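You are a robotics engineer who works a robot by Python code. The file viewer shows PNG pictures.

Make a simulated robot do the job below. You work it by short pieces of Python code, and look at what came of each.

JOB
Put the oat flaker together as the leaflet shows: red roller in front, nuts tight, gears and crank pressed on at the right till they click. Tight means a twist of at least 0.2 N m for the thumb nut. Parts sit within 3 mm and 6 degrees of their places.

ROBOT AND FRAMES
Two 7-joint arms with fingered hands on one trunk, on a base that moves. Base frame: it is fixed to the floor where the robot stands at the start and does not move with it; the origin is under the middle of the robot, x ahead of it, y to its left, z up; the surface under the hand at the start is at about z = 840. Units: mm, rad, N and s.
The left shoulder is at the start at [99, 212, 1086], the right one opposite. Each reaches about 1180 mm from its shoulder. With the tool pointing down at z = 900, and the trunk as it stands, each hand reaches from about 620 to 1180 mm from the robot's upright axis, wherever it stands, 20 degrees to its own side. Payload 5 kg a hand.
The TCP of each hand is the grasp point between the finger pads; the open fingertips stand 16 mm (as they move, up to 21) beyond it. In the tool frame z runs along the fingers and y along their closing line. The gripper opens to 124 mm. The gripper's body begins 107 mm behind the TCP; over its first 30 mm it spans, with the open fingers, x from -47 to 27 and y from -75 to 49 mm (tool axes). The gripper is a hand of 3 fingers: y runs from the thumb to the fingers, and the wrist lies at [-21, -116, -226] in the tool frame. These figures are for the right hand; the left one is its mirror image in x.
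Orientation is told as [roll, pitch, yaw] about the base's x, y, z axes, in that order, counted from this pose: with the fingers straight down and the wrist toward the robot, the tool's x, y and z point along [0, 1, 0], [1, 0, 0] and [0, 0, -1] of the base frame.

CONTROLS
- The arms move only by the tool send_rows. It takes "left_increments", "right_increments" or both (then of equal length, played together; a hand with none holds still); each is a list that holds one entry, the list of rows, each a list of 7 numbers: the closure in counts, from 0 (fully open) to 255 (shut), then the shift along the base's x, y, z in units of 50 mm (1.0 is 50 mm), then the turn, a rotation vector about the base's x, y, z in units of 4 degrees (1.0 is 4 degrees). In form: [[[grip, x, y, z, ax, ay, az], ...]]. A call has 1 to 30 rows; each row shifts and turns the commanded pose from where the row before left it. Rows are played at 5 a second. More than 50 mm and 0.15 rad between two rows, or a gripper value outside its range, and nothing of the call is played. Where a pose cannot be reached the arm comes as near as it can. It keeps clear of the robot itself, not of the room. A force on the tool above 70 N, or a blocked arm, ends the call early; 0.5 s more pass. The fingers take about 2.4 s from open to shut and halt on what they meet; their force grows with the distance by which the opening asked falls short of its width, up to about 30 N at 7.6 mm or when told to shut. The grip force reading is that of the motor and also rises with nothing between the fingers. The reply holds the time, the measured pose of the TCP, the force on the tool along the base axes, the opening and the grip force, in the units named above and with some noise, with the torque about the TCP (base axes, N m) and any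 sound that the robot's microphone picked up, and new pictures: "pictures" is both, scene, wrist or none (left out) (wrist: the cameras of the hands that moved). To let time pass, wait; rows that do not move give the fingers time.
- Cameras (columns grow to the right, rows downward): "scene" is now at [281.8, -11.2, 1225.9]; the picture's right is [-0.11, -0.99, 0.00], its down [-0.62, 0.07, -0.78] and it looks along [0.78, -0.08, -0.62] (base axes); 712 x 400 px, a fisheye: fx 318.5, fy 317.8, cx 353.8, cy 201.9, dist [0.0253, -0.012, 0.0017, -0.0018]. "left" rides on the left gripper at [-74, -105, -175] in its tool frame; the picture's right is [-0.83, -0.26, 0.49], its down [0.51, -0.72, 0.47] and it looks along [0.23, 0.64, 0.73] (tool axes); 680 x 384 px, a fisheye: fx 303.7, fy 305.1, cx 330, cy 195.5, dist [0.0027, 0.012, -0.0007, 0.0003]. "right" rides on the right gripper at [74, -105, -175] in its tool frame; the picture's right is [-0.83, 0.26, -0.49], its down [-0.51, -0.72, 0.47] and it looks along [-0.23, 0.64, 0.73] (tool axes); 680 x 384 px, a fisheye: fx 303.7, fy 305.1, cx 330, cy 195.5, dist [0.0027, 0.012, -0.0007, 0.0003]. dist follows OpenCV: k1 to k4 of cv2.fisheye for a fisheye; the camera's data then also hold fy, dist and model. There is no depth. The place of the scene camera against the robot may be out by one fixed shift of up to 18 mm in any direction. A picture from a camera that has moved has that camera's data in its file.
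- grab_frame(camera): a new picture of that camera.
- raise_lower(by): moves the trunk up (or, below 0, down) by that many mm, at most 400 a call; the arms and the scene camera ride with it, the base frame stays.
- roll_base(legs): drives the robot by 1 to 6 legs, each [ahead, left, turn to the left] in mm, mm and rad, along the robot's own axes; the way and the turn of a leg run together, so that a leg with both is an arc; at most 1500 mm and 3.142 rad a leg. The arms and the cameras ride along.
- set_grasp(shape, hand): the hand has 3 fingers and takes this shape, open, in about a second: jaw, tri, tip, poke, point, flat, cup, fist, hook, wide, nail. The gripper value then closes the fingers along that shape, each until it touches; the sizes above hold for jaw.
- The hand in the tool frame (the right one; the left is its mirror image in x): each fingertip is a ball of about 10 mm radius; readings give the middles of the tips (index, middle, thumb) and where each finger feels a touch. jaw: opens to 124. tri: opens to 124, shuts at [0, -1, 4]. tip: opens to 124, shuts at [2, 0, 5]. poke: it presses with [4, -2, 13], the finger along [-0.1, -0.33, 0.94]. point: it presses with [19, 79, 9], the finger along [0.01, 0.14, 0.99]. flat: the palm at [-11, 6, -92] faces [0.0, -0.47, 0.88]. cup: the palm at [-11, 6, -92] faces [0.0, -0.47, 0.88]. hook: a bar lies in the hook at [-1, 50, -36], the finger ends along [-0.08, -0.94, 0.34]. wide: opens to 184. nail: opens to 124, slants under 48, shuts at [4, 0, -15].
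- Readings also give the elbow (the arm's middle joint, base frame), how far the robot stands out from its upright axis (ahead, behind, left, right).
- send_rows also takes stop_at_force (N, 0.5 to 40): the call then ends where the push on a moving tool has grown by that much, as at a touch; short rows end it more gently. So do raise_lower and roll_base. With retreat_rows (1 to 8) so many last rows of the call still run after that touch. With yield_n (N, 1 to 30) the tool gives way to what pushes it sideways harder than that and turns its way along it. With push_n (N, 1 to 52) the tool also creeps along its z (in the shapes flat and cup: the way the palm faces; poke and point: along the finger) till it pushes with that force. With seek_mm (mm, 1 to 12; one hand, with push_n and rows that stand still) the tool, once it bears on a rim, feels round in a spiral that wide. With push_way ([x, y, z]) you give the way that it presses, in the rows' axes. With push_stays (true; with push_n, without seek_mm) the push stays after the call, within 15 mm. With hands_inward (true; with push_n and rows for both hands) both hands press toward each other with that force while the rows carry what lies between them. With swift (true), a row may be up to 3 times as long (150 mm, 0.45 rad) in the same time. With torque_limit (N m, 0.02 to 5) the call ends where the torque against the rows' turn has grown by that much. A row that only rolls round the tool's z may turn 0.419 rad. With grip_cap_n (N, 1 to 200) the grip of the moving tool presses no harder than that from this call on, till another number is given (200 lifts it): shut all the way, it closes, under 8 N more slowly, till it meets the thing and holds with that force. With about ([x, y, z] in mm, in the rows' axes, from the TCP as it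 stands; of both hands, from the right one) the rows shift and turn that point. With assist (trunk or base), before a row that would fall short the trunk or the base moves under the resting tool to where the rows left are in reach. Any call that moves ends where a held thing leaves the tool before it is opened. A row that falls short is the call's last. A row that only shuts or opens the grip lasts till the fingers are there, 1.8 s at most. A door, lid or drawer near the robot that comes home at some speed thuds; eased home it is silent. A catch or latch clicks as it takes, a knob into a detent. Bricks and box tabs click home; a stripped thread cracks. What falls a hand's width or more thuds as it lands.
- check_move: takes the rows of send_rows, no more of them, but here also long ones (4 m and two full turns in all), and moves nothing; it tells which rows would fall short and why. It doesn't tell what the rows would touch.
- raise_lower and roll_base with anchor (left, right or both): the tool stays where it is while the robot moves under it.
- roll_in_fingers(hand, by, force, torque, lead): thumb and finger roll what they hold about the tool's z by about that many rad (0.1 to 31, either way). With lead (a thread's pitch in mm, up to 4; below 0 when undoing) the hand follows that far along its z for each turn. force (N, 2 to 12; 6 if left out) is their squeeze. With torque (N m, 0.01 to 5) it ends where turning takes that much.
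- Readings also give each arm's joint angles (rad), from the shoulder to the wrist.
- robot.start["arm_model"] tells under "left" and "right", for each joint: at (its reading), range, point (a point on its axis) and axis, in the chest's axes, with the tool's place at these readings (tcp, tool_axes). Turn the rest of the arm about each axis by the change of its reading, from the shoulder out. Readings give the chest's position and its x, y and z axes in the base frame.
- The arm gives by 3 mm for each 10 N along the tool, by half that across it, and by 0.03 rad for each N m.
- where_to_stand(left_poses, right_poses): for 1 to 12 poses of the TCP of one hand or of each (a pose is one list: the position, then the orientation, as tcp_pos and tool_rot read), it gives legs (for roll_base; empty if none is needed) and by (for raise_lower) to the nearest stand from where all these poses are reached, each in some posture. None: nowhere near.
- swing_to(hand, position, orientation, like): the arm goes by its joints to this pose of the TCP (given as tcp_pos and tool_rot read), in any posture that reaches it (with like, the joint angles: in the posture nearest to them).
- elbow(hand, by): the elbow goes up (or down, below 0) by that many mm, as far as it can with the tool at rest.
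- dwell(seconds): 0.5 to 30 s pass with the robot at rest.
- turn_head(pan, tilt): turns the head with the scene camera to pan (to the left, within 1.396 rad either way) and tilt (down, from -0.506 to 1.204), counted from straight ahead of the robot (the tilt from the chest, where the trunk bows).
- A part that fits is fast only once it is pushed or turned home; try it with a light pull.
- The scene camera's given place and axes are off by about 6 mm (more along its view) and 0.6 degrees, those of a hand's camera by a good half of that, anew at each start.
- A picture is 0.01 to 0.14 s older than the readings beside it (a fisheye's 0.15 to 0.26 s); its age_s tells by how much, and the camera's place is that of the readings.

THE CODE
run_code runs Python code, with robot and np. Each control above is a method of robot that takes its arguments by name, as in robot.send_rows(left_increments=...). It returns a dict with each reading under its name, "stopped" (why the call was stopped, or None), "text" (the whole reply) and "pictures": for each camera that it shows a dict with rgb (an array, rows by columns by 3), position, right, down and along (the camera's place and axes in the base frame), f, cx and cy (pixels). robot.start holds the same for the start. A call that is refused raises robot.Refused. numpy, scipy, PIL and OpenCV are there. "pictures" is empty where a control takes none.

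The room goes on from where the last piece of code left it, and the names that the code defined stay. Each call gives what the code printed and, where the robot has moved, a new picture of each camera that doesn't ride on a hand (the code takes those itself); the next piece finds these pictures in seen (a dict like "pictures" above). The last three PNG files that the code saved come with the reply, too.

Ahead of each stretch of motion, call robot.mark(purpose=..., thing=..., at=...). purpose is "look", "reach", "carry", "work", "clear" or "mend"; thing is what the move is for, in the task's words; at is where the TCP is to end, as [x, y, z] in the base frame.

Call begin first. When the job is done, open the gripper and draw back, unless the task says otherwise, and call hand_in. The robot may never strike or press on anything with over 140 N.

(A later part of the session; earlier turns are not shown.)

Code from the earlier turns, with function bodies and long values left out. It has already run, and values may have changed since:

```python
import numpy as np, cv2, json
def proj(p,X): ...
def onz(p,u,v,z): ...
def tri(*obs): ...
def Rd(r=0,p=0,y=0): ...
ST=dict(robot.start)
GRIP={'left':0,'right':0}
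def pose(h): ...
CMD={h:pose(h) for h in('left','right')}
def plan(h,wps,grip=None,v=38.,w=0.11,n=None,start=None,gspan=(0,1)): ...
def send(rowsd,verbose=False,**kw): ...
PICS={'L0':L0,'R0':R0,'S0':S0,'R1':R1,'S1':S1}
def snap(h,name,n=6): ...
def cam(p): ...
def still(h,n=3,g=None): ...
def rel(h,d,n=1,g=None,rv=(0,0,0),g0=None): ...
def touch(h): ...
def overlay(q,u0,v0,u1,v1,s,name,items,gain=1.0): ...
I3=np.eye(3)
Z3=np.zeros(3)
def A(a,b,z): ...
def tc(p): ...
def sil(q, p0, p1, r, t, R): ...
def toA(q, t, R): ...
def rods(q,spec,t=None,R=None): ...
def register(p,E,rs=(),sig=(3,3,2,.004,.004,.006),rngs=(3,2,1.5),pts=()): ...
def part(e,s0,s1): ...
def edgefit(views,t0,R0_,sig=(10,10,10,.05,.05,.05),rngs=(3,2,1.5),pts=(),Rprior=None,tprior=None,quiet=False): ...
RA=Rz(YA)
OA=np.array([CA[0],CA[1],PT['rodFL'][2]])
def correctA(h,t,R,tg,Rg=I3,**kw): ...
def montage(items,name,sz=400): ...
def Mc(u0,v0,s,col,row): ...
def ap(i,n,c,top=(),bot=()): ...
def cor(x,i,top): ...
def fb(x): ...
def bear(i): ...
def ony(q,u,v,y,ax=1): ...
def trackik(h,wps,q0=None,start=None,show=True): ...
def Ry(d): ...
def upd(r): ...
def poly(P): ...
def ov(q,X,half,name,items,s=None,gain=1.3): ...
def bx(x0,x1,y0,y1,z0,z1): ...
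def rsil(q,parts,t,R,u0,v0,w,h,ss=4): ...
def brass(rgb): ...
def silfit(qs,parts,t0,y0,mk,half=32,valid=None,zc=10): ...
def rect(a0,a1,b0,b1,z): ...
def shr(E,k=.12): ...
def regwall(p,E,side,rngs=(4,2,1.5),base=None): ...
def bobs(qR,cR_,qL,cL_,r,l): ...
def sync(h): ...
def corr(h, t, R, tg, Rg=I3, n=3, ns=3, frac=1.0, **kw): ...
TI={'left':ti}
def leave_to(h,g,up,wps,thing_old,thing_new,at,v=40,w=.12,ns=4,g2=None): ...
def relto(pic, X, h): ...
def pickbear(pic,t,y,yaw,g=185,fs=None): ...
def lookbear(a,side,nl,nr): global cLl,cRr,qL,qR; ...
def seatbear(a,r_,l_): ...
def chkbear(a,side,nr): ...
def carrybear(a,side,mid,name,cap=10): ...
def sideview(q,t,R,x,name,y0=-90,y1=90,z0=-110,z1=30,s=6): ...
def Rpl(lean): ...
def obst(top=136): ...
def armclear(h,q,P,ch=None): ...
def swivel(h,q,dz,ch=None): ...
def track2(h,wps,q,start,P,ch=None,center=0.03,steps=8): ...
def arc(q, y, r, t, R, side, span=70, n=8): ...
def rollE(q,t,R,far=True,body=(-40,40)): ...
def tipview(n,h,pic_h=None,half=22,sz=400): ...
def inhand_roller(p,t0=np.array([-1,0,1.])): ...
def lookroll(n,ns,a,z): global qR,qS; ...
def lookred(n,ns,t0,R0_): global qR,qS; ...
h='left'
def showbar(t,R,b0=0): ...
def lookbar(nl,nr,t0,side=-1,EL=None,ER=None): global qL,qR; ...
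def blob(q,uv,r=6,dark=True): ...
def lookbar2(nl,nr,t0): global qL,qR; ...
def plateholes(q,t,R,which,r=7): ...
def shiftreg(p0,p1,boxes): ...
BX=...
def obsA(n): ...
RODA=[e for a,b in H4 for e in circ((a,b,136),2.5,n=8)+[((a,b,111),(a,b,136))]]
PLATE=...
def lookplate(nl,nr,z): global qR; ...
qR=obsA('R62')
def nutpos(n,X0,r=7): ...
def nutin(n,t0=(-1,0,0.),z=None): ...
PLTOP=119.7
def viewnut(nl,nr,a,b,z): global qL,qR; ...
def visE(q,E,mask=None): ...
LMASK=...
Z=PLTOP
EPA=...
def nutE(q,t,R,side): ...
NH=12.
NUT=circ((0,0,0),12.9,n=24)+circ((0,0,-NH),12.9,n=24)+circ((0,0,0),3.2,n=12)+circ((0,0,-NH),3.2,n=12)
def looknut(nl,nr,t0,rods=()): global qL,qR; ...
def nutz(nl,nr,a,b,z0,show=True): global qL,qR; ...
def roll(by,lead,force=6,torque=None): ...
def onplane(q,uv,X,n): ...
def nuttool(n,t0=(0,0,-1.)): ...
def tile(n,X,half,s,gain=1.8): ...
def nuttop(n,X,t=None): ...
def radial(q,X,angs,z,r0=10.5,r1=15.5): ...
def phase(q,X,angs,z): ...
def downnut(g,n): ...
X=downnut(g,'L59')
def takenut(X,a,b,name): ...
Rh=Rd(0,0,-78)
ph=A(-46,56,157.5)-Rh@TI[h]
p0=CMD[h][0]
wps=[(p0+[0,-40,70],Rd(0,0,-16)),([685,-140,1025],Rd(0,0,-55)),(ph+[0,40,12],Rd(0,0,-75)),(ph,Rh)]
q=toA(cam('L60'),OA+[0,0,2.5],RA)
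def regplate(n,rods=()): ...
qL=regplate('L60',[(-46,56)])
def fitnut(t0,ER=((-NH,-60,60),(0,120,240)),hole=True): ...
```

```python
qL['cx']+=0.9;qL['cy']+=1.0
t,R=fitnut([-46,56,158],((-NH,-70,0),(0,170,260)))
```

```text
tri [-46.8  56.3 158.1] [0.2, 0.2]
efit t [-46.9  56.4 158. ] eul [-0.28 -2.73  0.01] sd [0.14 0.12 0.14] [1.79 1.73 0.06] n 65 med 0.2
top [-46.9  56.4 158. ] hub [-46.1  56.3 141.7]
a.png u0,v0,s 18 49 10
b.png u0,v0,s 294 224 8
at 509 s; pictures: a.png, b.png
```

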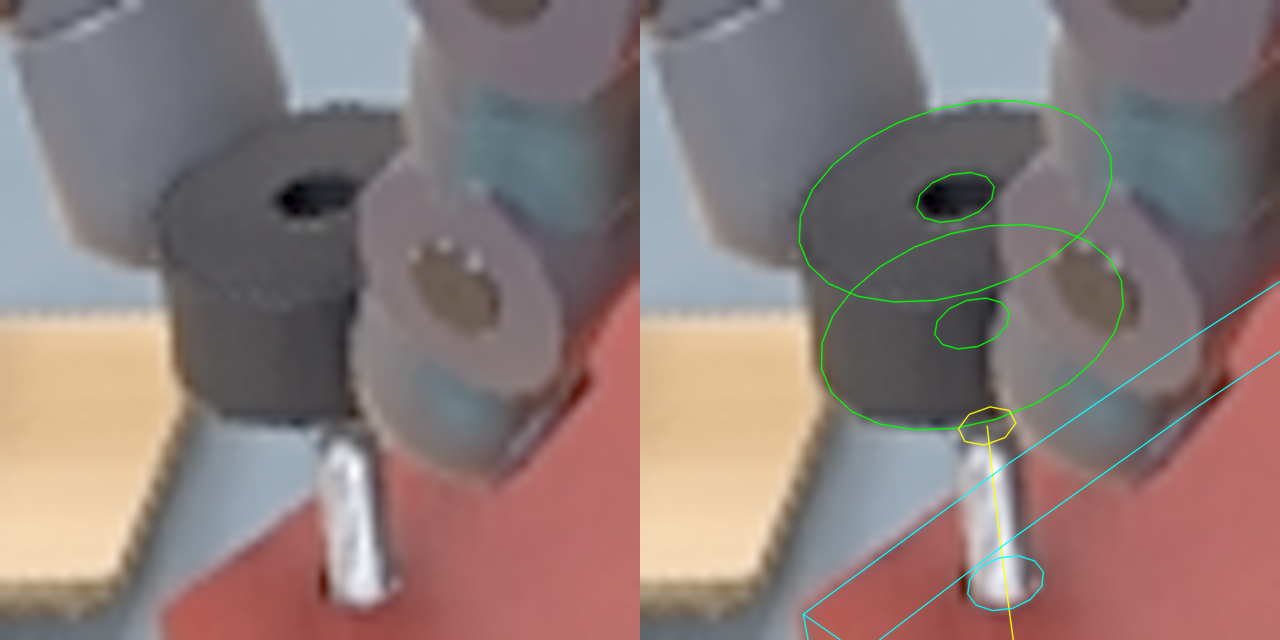

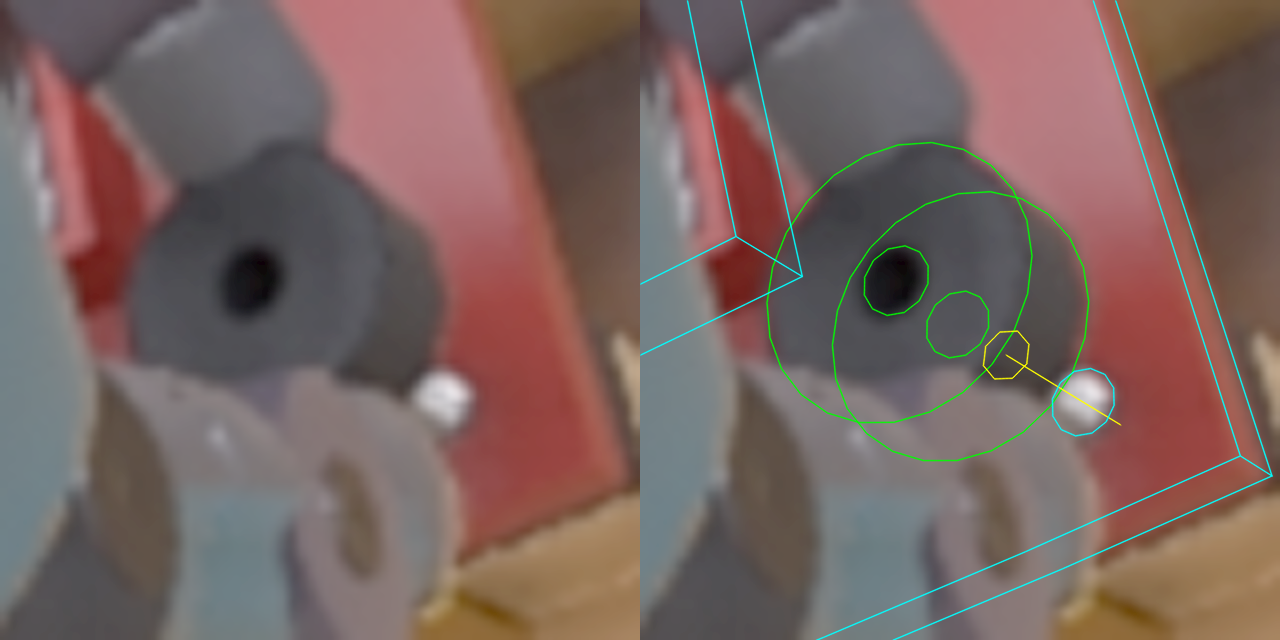

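```python
z0=pose(h)[0][2]
r=send({h:rel(h,RA@[.4,-.4,-3.5],2)+rel(h,[0,0,-6],4)+rel(h,[0,0,-10],6)+still(h,1)},stop_at_force=2.5)
touch(h);print(z0-pose(h)[0][2])
def nutz(nl,nr,a,b,z0,show=True,ER=((-NH,-60,60),(0,120,240))):
    global qR,qL
    if nr not in PICS:snap('right',nr)
    qR=obsA(nr);sh=np.median(np.array(shiftreg(PICS['R58'],PICS[nr],[BX[2],BX[6],BX[7],BX[9]]))[:,2:4],0);qR['cx']=qR['cx']+sh[0];qR['cy']=qR['cy']+sh[1]
    X=np.array([a,b,z0],float)
    t,R=edgefit([(qR,nutE(qR,X,I3,ER))],X,I3,sig=(.3,.3,4,.001,.001,.001),rngs=(4,2.5,1.5))
    print('nut top',t.round(2))
    it=[(NUT,t,R,(0,255,0))];ov(qR,t-[0,0,8],32,'a.png',it,s=10,gain=1.7);nuttool(nl,(-.5,-1,-.5))
    return t[2]
ERFL=((-NH,-70,0),(0,170,260))
z1=nutz('L61','R74',-46,56,158-(z0-pose(h)[0][2]),ER=ERFL)
```

```text
>> ["left joints allow a turn about the tool's z of: [1.745, -2.443]", "stopped in row 10 (left hand): the force on the tool changed by as much as was asked; the commanded pose now lies on the row's line, as far along as the tool got"]
STOPPED stopped in row 10 (left hand): the force on the tool changed by as much as was asked; the commanded pose now lies on the row's line, as far along as the tool got
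left: t=511.8 pos=[675.0, -335.1, 1009.5] rpy=[-0.1, -0.1, -78.3] F=[0.5, -0.9, -0.6] T=[-0.04, -0.01, -0.01] open=18.9 gf=8.4
left {'left_fingertips': [[-1.7, 15.8, 5.1], [13.1, -1.8, -71.0], [0.0, -21.2, 2.8]], 'left_touch': [[-1.9, 11.6, 4.9], None, [-0.1, -14.3, 3.0]]}
14.799999999999955
efit t [-46.1  56.  143.6] eul [ 0. -0.  0.] sd [0.29 0.3  0.49] [0.06 0.06 0.06] n 25 med 0.22
nut top [-46.08  56.04 143.62]
a.png u0,v0,s 20 59 10
efit t [-0.5 -0.6 -1. ] eul [180.   0.   0.] sd [0.51 0.85 1.08] [0.06 0.06 0.06] n 35 med 0.25
b.png u0,v0,s 285 217 8
at 512 s; pictures: scene, a.png, b.png
```

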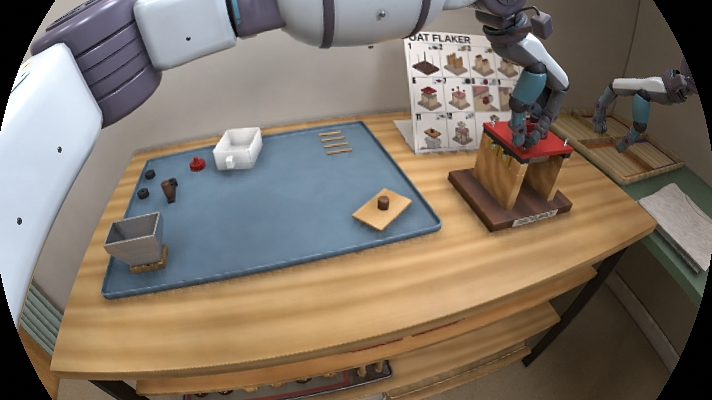

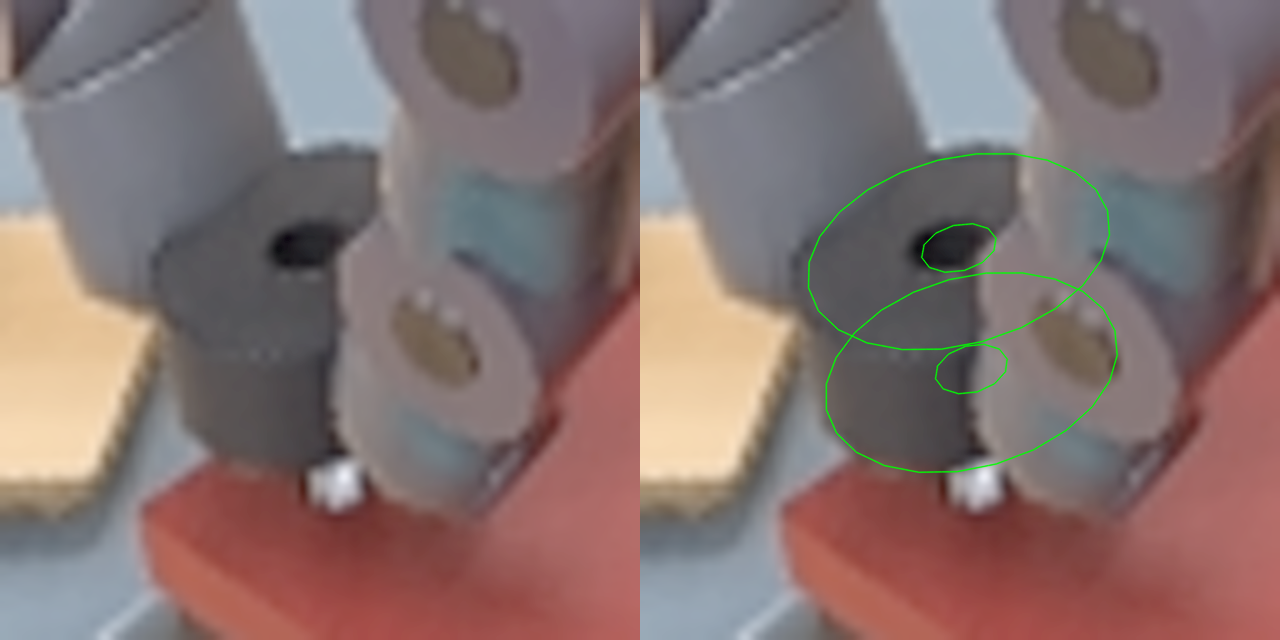

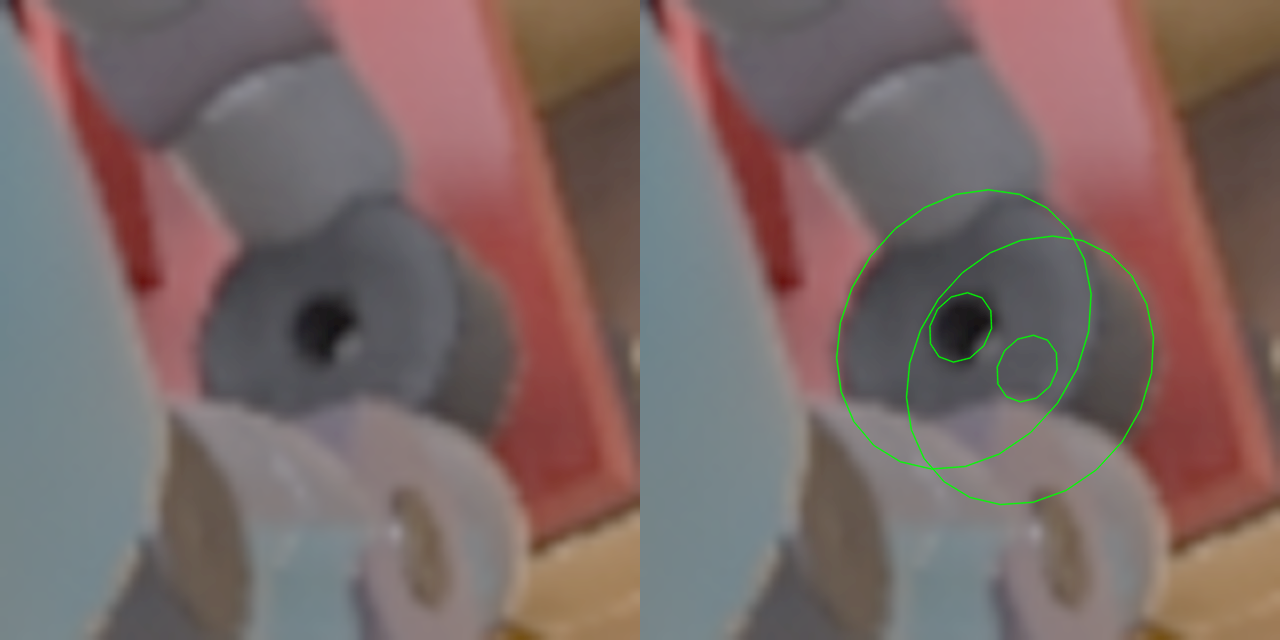

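```python
r=send({h:rel(h,RA@[.7,-.7,-.5],1)+rel(h,[0,0,-4.5],4)+still(h,2)},stop_at_force=3)
touch(h)
z1=nutz('L62','R75',-46,56,140.8,ER=ERFL)
```

```text
>> ["left joints allow a turn about the tool's z of: [1.745, -2.443]"]
left: t=513.4 pos=[675.4, -336.1, 1004.6] rpy=[-0.1, -0.1, -78.3] F=[-0.4, 0.5, 1.1] T=[-0.05, 0.03, 0.01] open=18.9 gf=8.3
left {'left_fingertips': [[-1.7, 15.8, 5.1], [13.1, -1.8, -71.0], [0.0, -22.4, 3.0]], 'left_touch': [[-2.5, 9.8, 5.0], None, [-0.3, -15.0, 2.5]]}
efit t [-46.   56.  139.8] eul [-0. -0. -0.] sd [0.28 0.29 0.5 ] [0.06 0.06 0.06] n 25 med 0.18
nut top [-45.99  55.98 139.81]
a.png u0,v0,s 21 63 10
efit t [-0.9 -0.5 -1. ] eul [180.   0.  -0.] sd [0.48 0.82 1.06] [0.06 0.06 0.06] n 34 med 0.15
b.png u0,v0,s 285 217 8
at 513 s; pictures: scene, a.png, b.png
```

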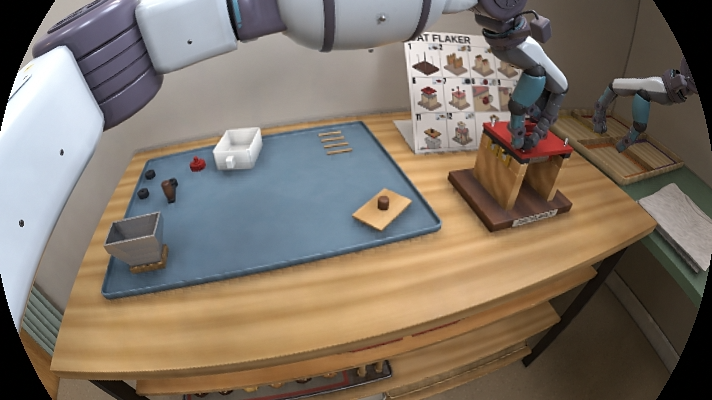

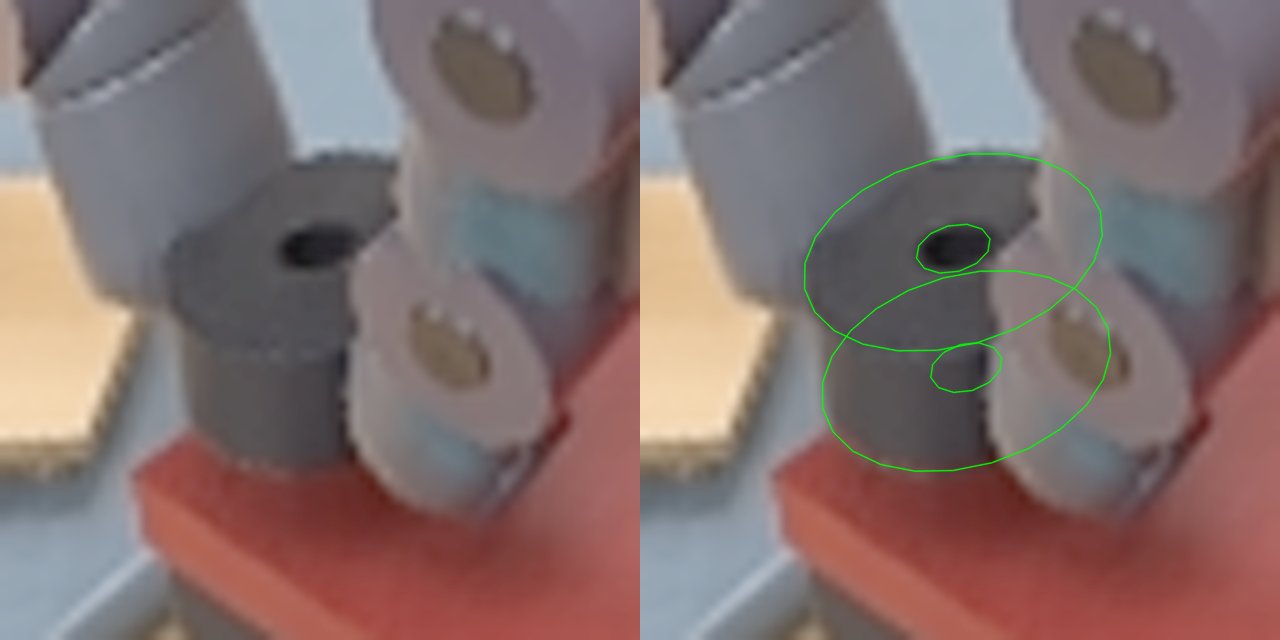

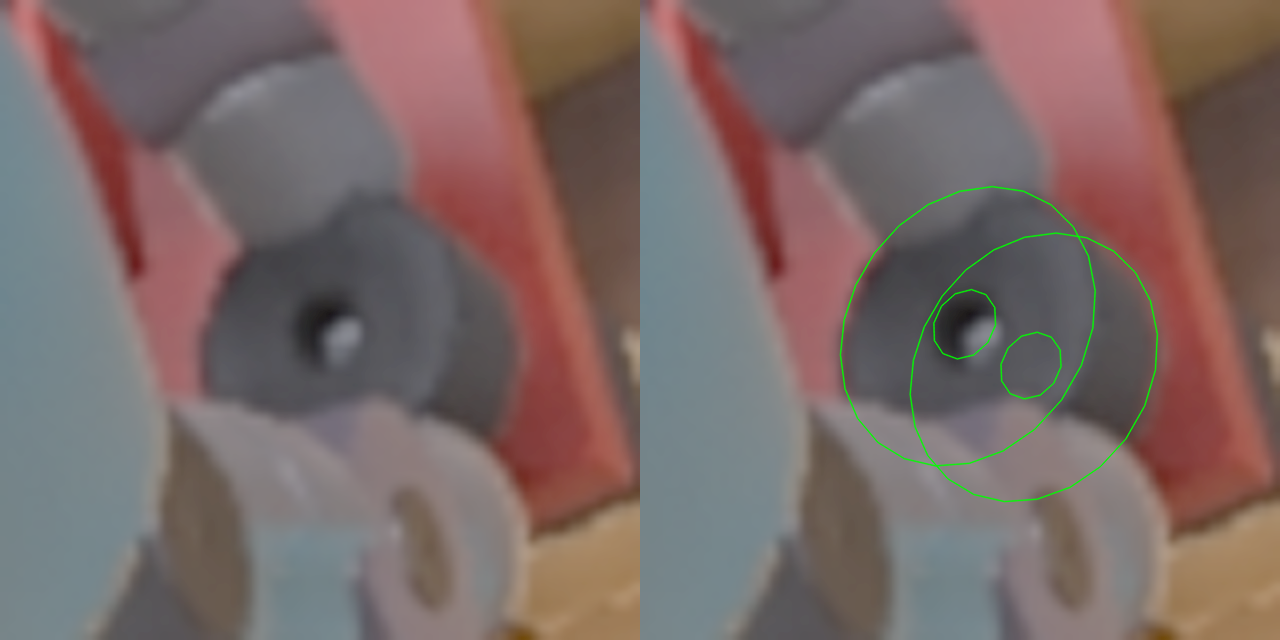

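```python
robot.mark(purpose='work',thing='second thumb nut',at=(CMD[h][0]-[0,0,3]).round().tolist())
r=roll(11,1.3,6)
z2=nutz('L63','R76',-46,56,137.4,ER=ERFL)
```

```text
['t: 551.4', 'fingers rolled: 10.961', 'strokes: 19'] None
left: t=551.4 pos=[675.5, -335.2, 1002.9] rpy=[-0.1, -0.1, -78.3] F=[0.0, 0.0, 0.2] T=[0.0, -0.02, 0.02] open=25.8 gf=0.1
left {'left_fingertips': [[-2.8, 20.2, 5.3], [12.6, -3.1, -61.6], [0.1, -24.8, 3.4]]}
efit t [-46.1  56.  137.6] eul [ 0.  0. -0.] sd [0.29 0.3  0.5 ] [0.06 0.06 0.06] n 24 med 0.16
nut top [-46.06  56.03 137.65]
a.png u0,v0,s 21 65 10
efit t [-1.1 -0.  -1. ] eul [180.   0.   0.] sd [0.51 0.85 1.1 ] [0.06 0.06 0.06] n 41 med 0.19
b.png u0,v0,s 285 216 8
at 551 s; pictures: scene, a.png, b.png
```

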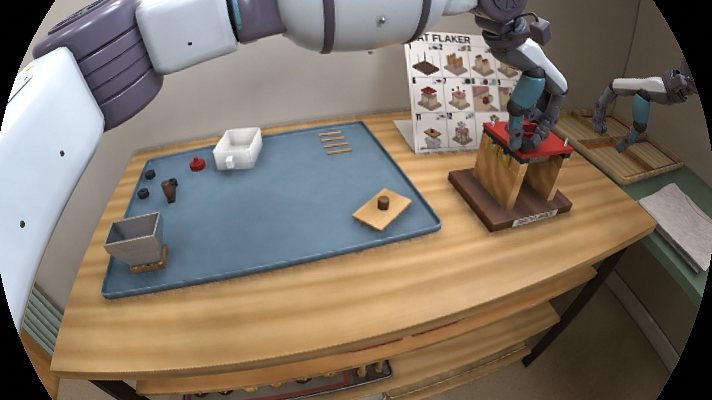

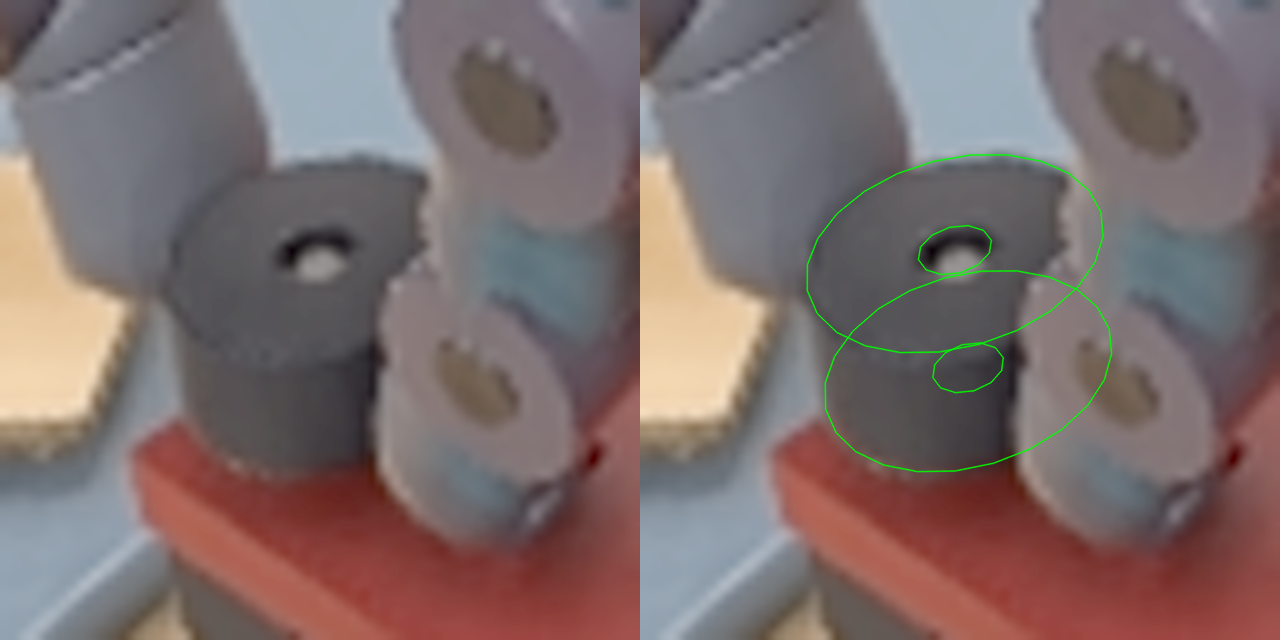

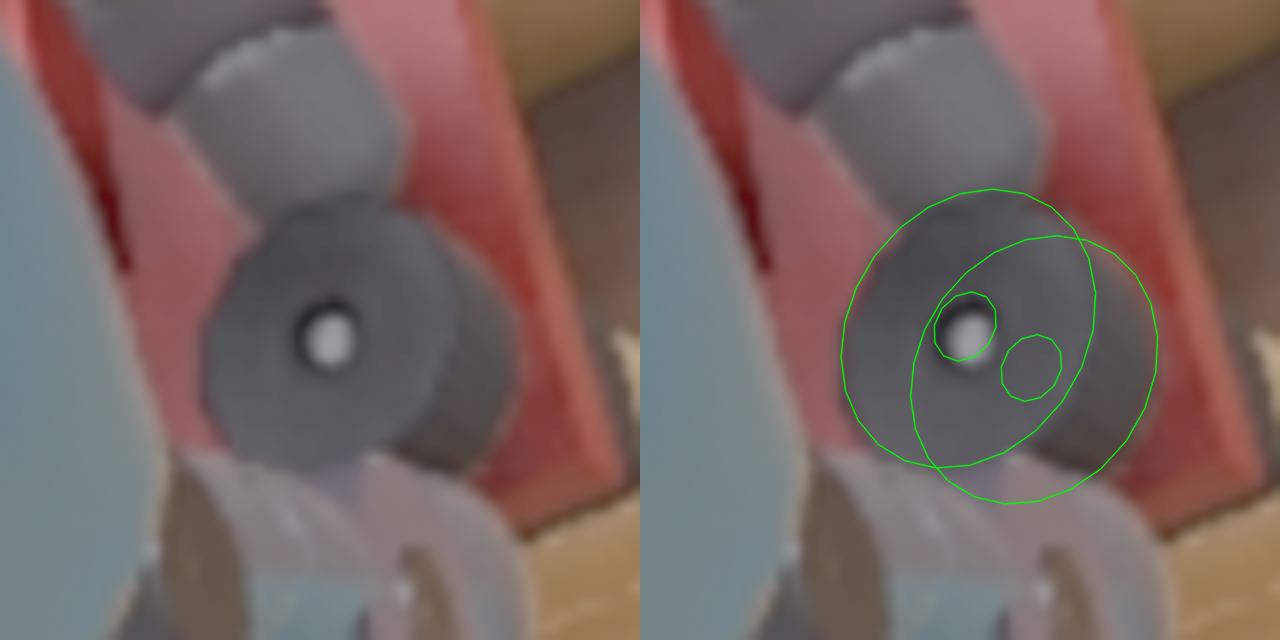

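```python
r=roll(6.3,0.8,6)
z3=nutz('L64','R77',-46,56,136.4,ER=ERFL)
```

```text
['t: 575.8', 'fingers rolled: 6.266', 'strokes: 11'] None
left: t=575.8 pos=[676.0, -335.1, 1001.5] rpy=[-0.1, -0.1, -78.3] F=[-0.2, 0.4, 1.7] T=[0.0, 0.04, -0.01] open=31.1 gf=0.1
left {'left_fingertips': [[-2.8, 22.6, 4.2], [12.5, -4.5, -61.7], [1.2, -26.3, 4.2]]}
efit t [-46.   56.  136.3] eul [ 0. -0. -0.] sd [0.28 0.29 0.47] [0.06 0.06 0.06] n 23 med 0.13
nut top [-46.01  56.   136.27]
a.png u0,v0,s 21 67 10
efit t [-0.6 -0.8 -1.2] eul [180.   0.   0.] sd [0.56 0.85 1.09] [0.06 0.06 0.06] n 37 med 0.32
b.png u0,v0,s 285 217 8
at 576 s; pictures: scene, a.png, b.png
```

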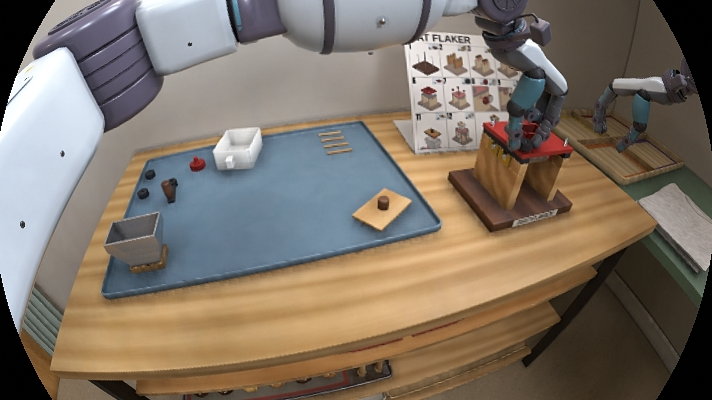

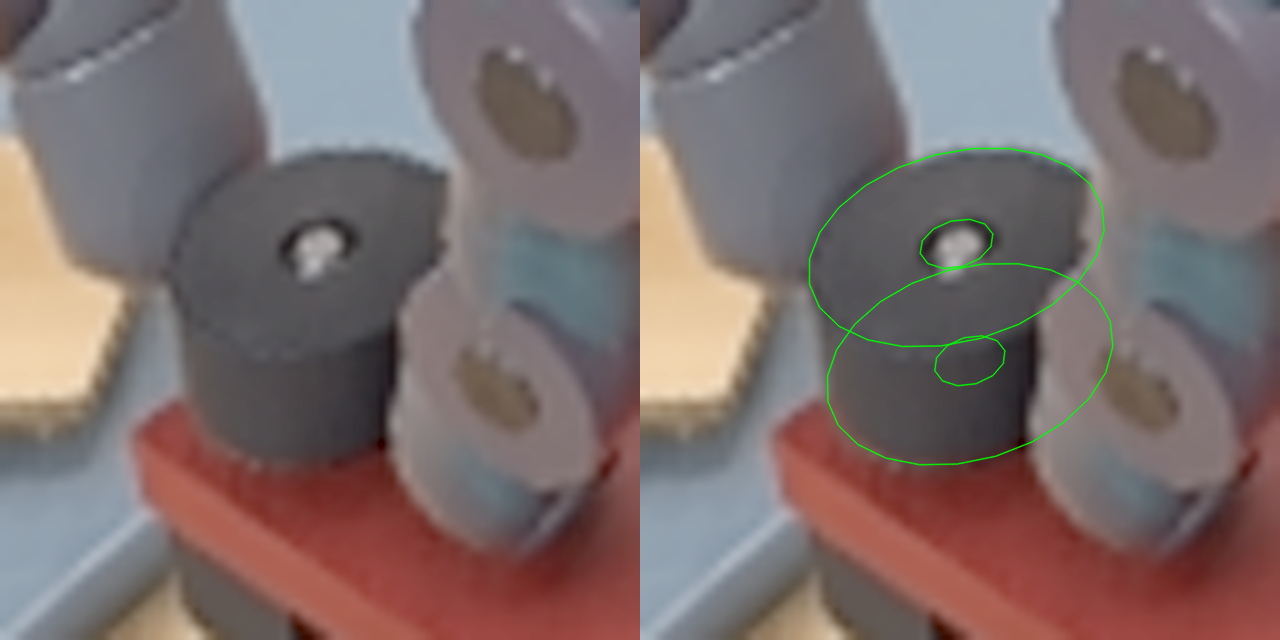

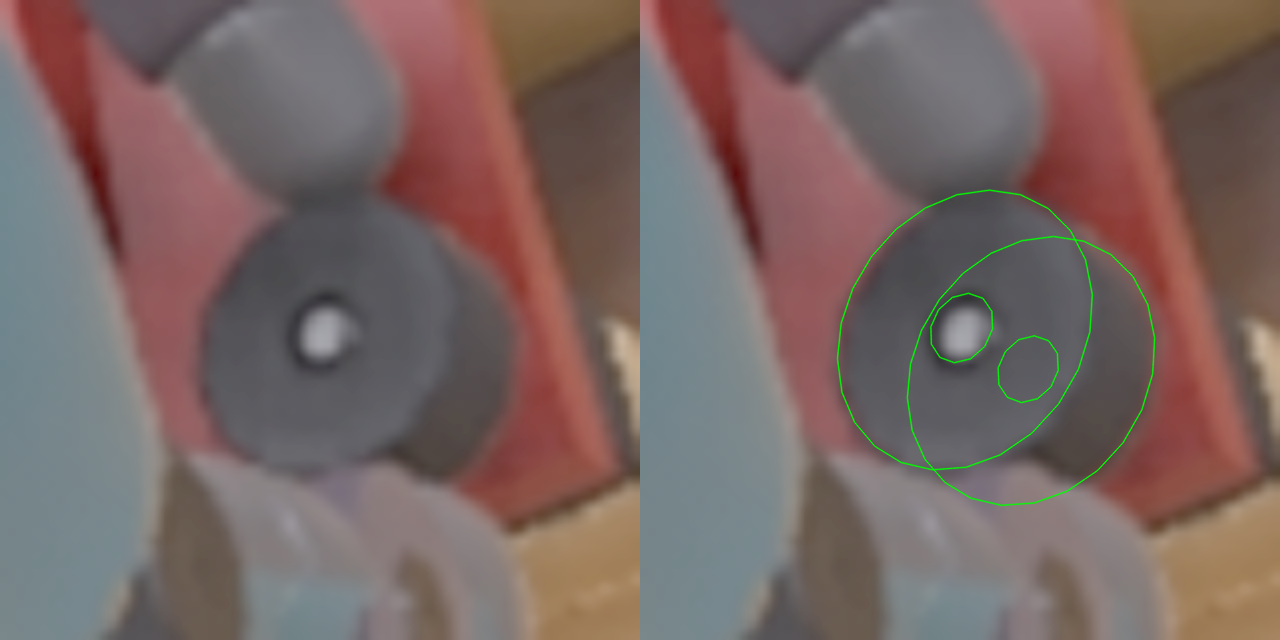

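```python
def tighten(deg,lim=.30,dx=(0,0,0),step=2.3):
    r=send({h:rel(h,dx,1)+still(h,1,255)+still(h,1,255)},grip_cap_n=27);touch(h)
    n=int(np.ceil(deg/step));T0=ST[h+'_wrist_torque'][2]
    r=send({h:rel(h,[0,0,0],n,rv=(0,0,-deg))},torque_limit=float(lim-np.clip(T0,0,.1)));touch(h);return r
GRIP[h]=190
r=tighten(66,dx=CMD[h][1]@[0.4,0,-.6])
Xn=nuttool('L65')
```

```text
>> ["left joints allow a turn about the tool's z of: [1.745, -2.443]"]
left: t=577.5 pos=[677.1, -334.8, 1003.5] rpy=[-0.1, -0.1, -78.3] F=[0.1, 1.3, -0.7] T=[-0.02, -0.01, 0.01] open=20.6 gf=12.5
left {'left_fingertips': [[-4.5, 17.2, 5.3], [12.3, -4.9, -64.9], [2.5, -22.0, 3.4]], 'left_touch': [[-3.3, 10.4, 5.5], None, [2.2, -14.5, 2.6]]}
  >> ["left joints allow a turn about the tool's z of: [0.524, -2.967]"]
left: t=583.8 pos=[674.9, -335.4, 1001.5] rpy=[-0.1, -0.5, -144.7] F=[-3.9, -1.3, 0.1] T=[-0.03, 0.08, 0.05] open=21.2 gf=25.8
left {'left_fingertips': [[-6.5, 18.1, 4.6], [11.8, -1.9, -71.8], [1.4, -20.1, 2.8]], 'left_touch': [[-6.0, 12.3, 5.5], None, [0.9, -13.8, 2.6]]}
efit t [-2.2  0.4 -1. ] eul [-180.   -0.   -0.] sd [0.52 0.82 1.06] [0.06 0.06 0.06] n 36 med 0.09
b.png u0,v0,s 286 215 8
at 584 s; pictures: scene, b.png
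```

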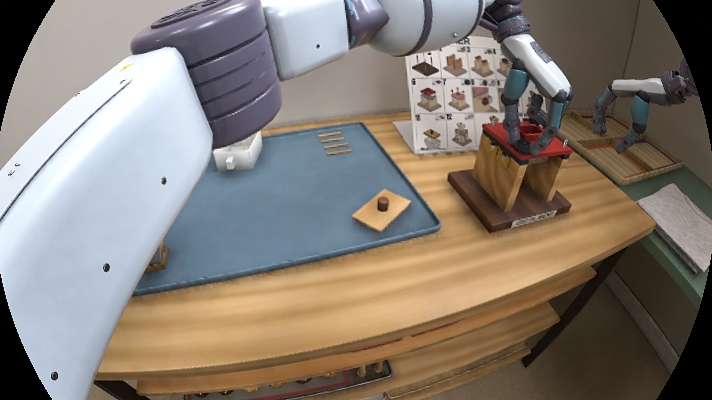

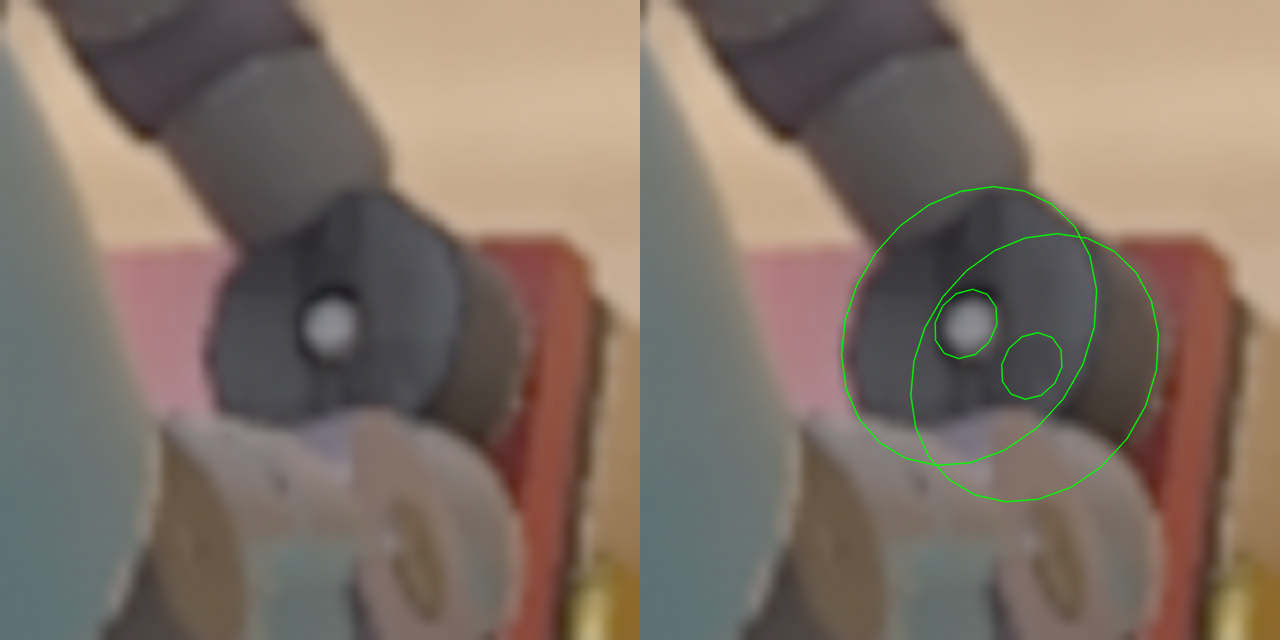

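```python
r=send({h:rel(h,[0,0,0],11,rv=(0,0,-25))+still(h,1)},torque_limit=.25);touch(h)
z3=nutz('L66','R78',-46,56,136.2,ER=((-NH,10,70),(0,170,240)))
```

```text
DEV left [-1.2 -3.5  1.7] 0.004
  >> ["left joints allow a turn about the tool's z of: [0.0, -3.491]"]
left: t=586.6 pos=[675.2, -338.5, 1003.8] rpy=[0.1, -0.2, -169.4] F=[0.0, -5.1, 0.2] T=[-0.01, 0.03, 0.06] open=18.3 gf=26.5
left {'left_fingertips': [[-5.0, 17.8, 5.7], [11.8, -1.9, -71.8], [-5.5, -21.0, 2.7]], 'left_touch': [[-6.3, 12.1, 4.7], None, [-4.7, -13.8, 3.6]]}
efit t [-46.   56.  135.3] eul [-0.  0.  0.] sd [0.3  0.3  0.64] [0.06 0.06 0.06] n 16 med 0.12
nut top [-46.02  56.02 135.25]
a.png u0,v0,s 21 67 10
efit t [-3.5 -0.3 -0.4] eul [180.  -0.   0.] sd [0.64 0.93 1.13] [0.06 0.06 0.06] n 27 med 0.15
b.png u0,v0,s 288 215 8
at 587 s; pictures: scene, a.png, b.png
```

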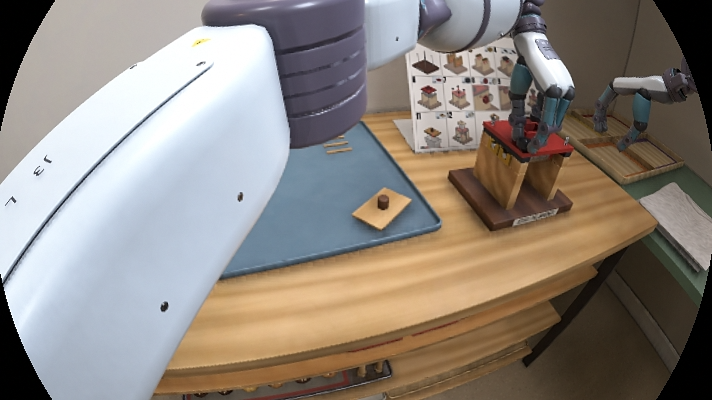

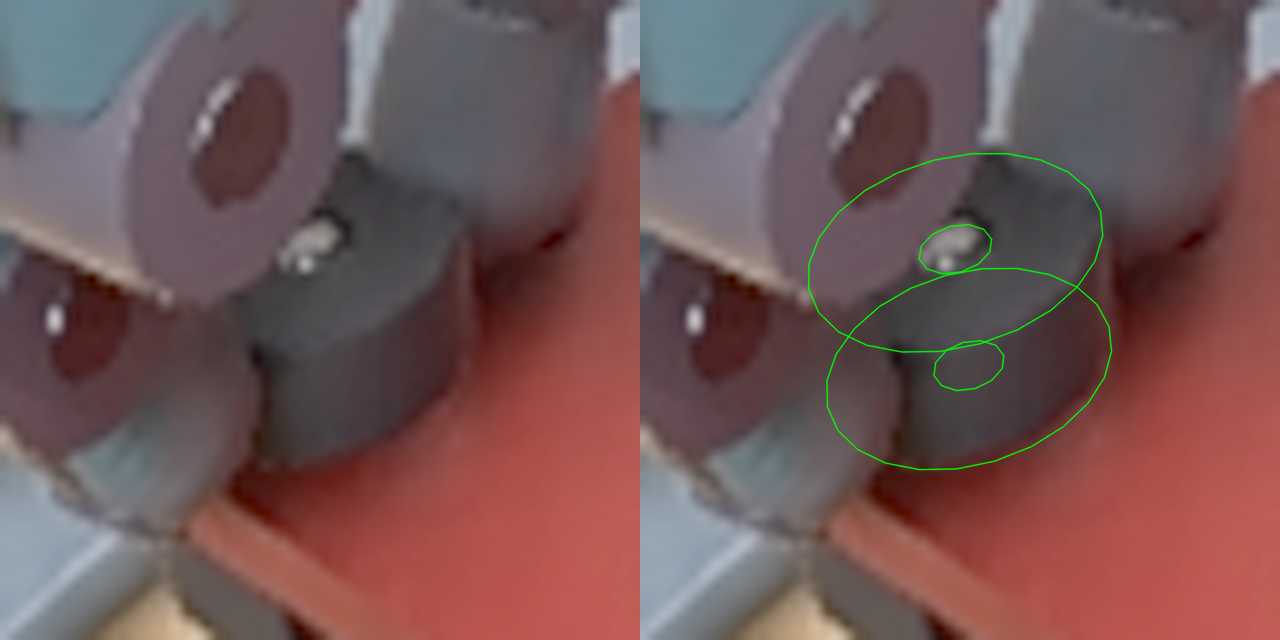

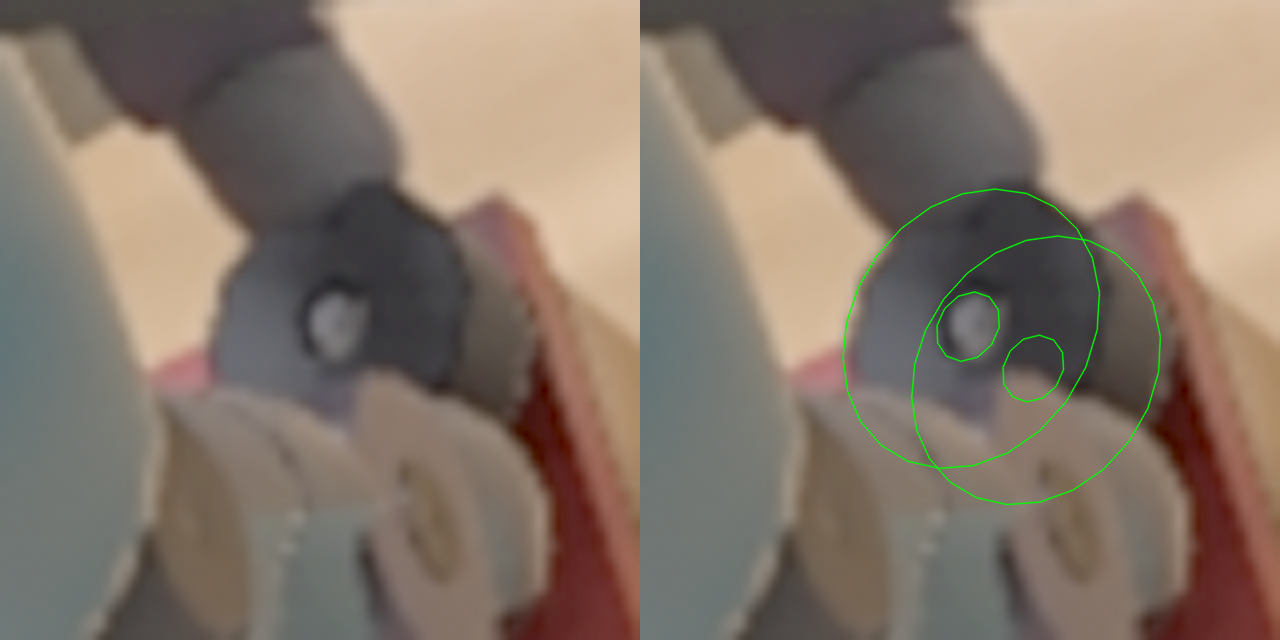

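```python
r=send({h:still(h,1,184)})
CMD[h]=sync(h);print(CMD[h][0])
r=send({h:plan(h,[([675.8,-335.2,1002.7],Rd(0,0,-80))],w=.14)+still(h,3)})
Xn=nuttool('L67');touch(h)
```

```text
>> ["left joints allow a turn about the tool's z of: [0.0, -3.491]"]
left: t=588.5 pos=[674.8, -336.2, 1002.3] rpy=[0.1, -0.1, -169.4] F=[0.5, -0.2, -0.1] T=[0.0, 0.01, 0.03] open=37.2 gf=0.0
[ 675.00998712 -336.60597508 1002.49142168]
  >> ["left joints allow a turn about the tool's z of: [1.571, -1.92]"]
left: t=592.1 pos=[678.0, -334.9, 1002.9] rpy=[-0.5, 0.2, -80.2] F=[-0.3, -0.4, 0.5] T=[-0.01, -0.04, 0.01] open=36.5 gf=0.1
efit t [-3.2 -1.  -1.5] eul [180.  -0.  -0.] sd [0.5  0.78 1.06] [0.06 0.06 0.06] n 46 med 0.25
b.png u0,v0,s 288 216 8
left {'left_fingertips': [[-1.1, 27.0, 4.0], [13.2, -4.5, -57.3], [0.2, -28.2, 3.8]]}
at 592 s; pictures: scene, b.png
```

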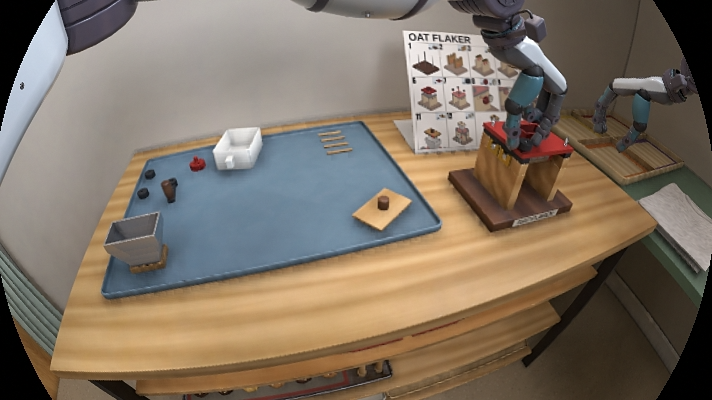

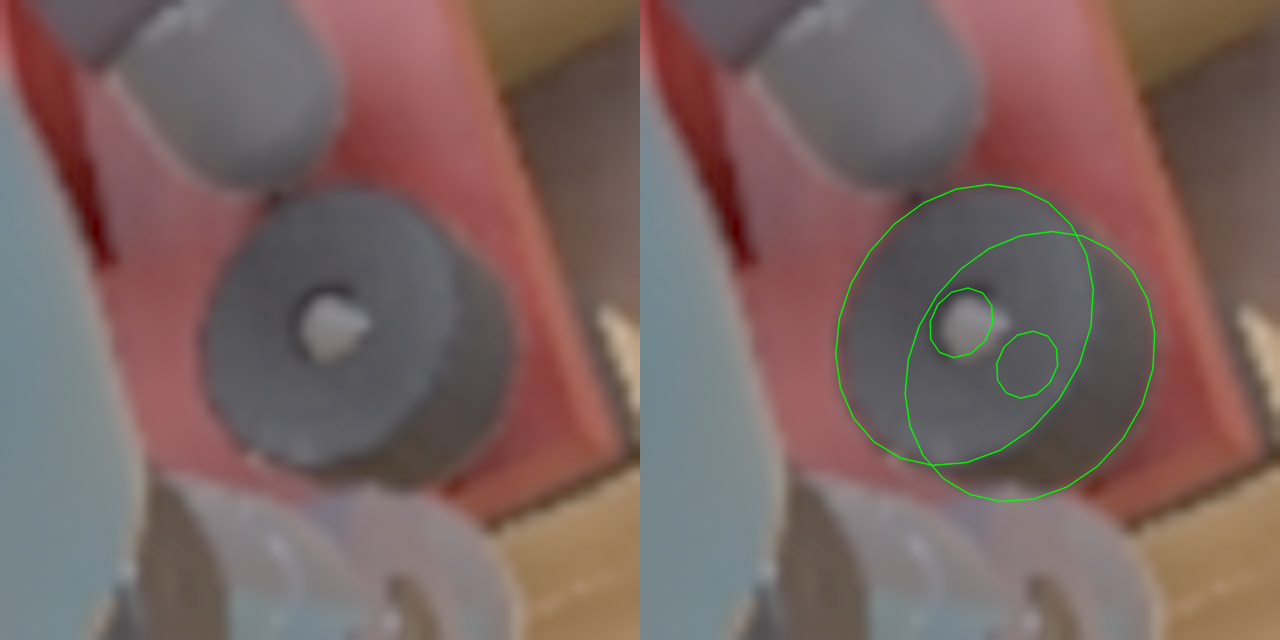

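```python
r=tighten(69,dx=CMD[h][1]@[-1.8,-.3,0])
Xn=nuttool('L68')
```

```text
DEV left [ 3.5  1.7 -1.2] 0.01
  >> ["left joints allow a turn about the tool's z of: [1.571, -1.92]"]
left: t=594.0 pos=[677.5, -333.5, 1001.5] rpy=[-0.5, 0.2, -80.2] F=[-0.3, 1.2, 0.0] T=[0.0, 0.01, 0.03] open=20.3 gf=26.3
left {'left_fingertips': [[-2.4, 16.7, 3.6], [12.8, -3.9, -65.7], [-1.0, -19.3, 2.9]], 'left_touch': [[-1.6, 12.0, 3.7], None, [0.2, -13.2, 3.0]]}
DEV left [ 2.2  0.7 -1.6] 0.005
  >> ["left joints allow a turn about the tool's z of: [1.047, -2.443]"]
  >> ["left joints allow a turn about the tool's z of: [0.524, -3.142]"]
left: t=600.8 pos=[675.9, -336.6, 1002.2] rpy=[0.1, 0.0, -148.8] F=[0.6, -3.6, -0.1] T=[-0.05, 0.04, 0.16] open=20.3 gf=27.3
left {'left_fingertips': [[-2.2, 18.3, 5.0], [12.2, -2.8, -71.4], [-1.6, -18.4, 3.0]], 'left_touch': [[-2.8, 13.0, 4.9], None, [-1.2, -12.7, 2.9]]}
efit t [-2.1  1.3 -1.1] eul [180.   0.  -0.] sd [0.55 0.87 1.07] [0.06 0.06 0.06] n 32 med 0.08
b.png u0,v0,s 286 214 8
at 601 s; pictures: scene, b.png
```

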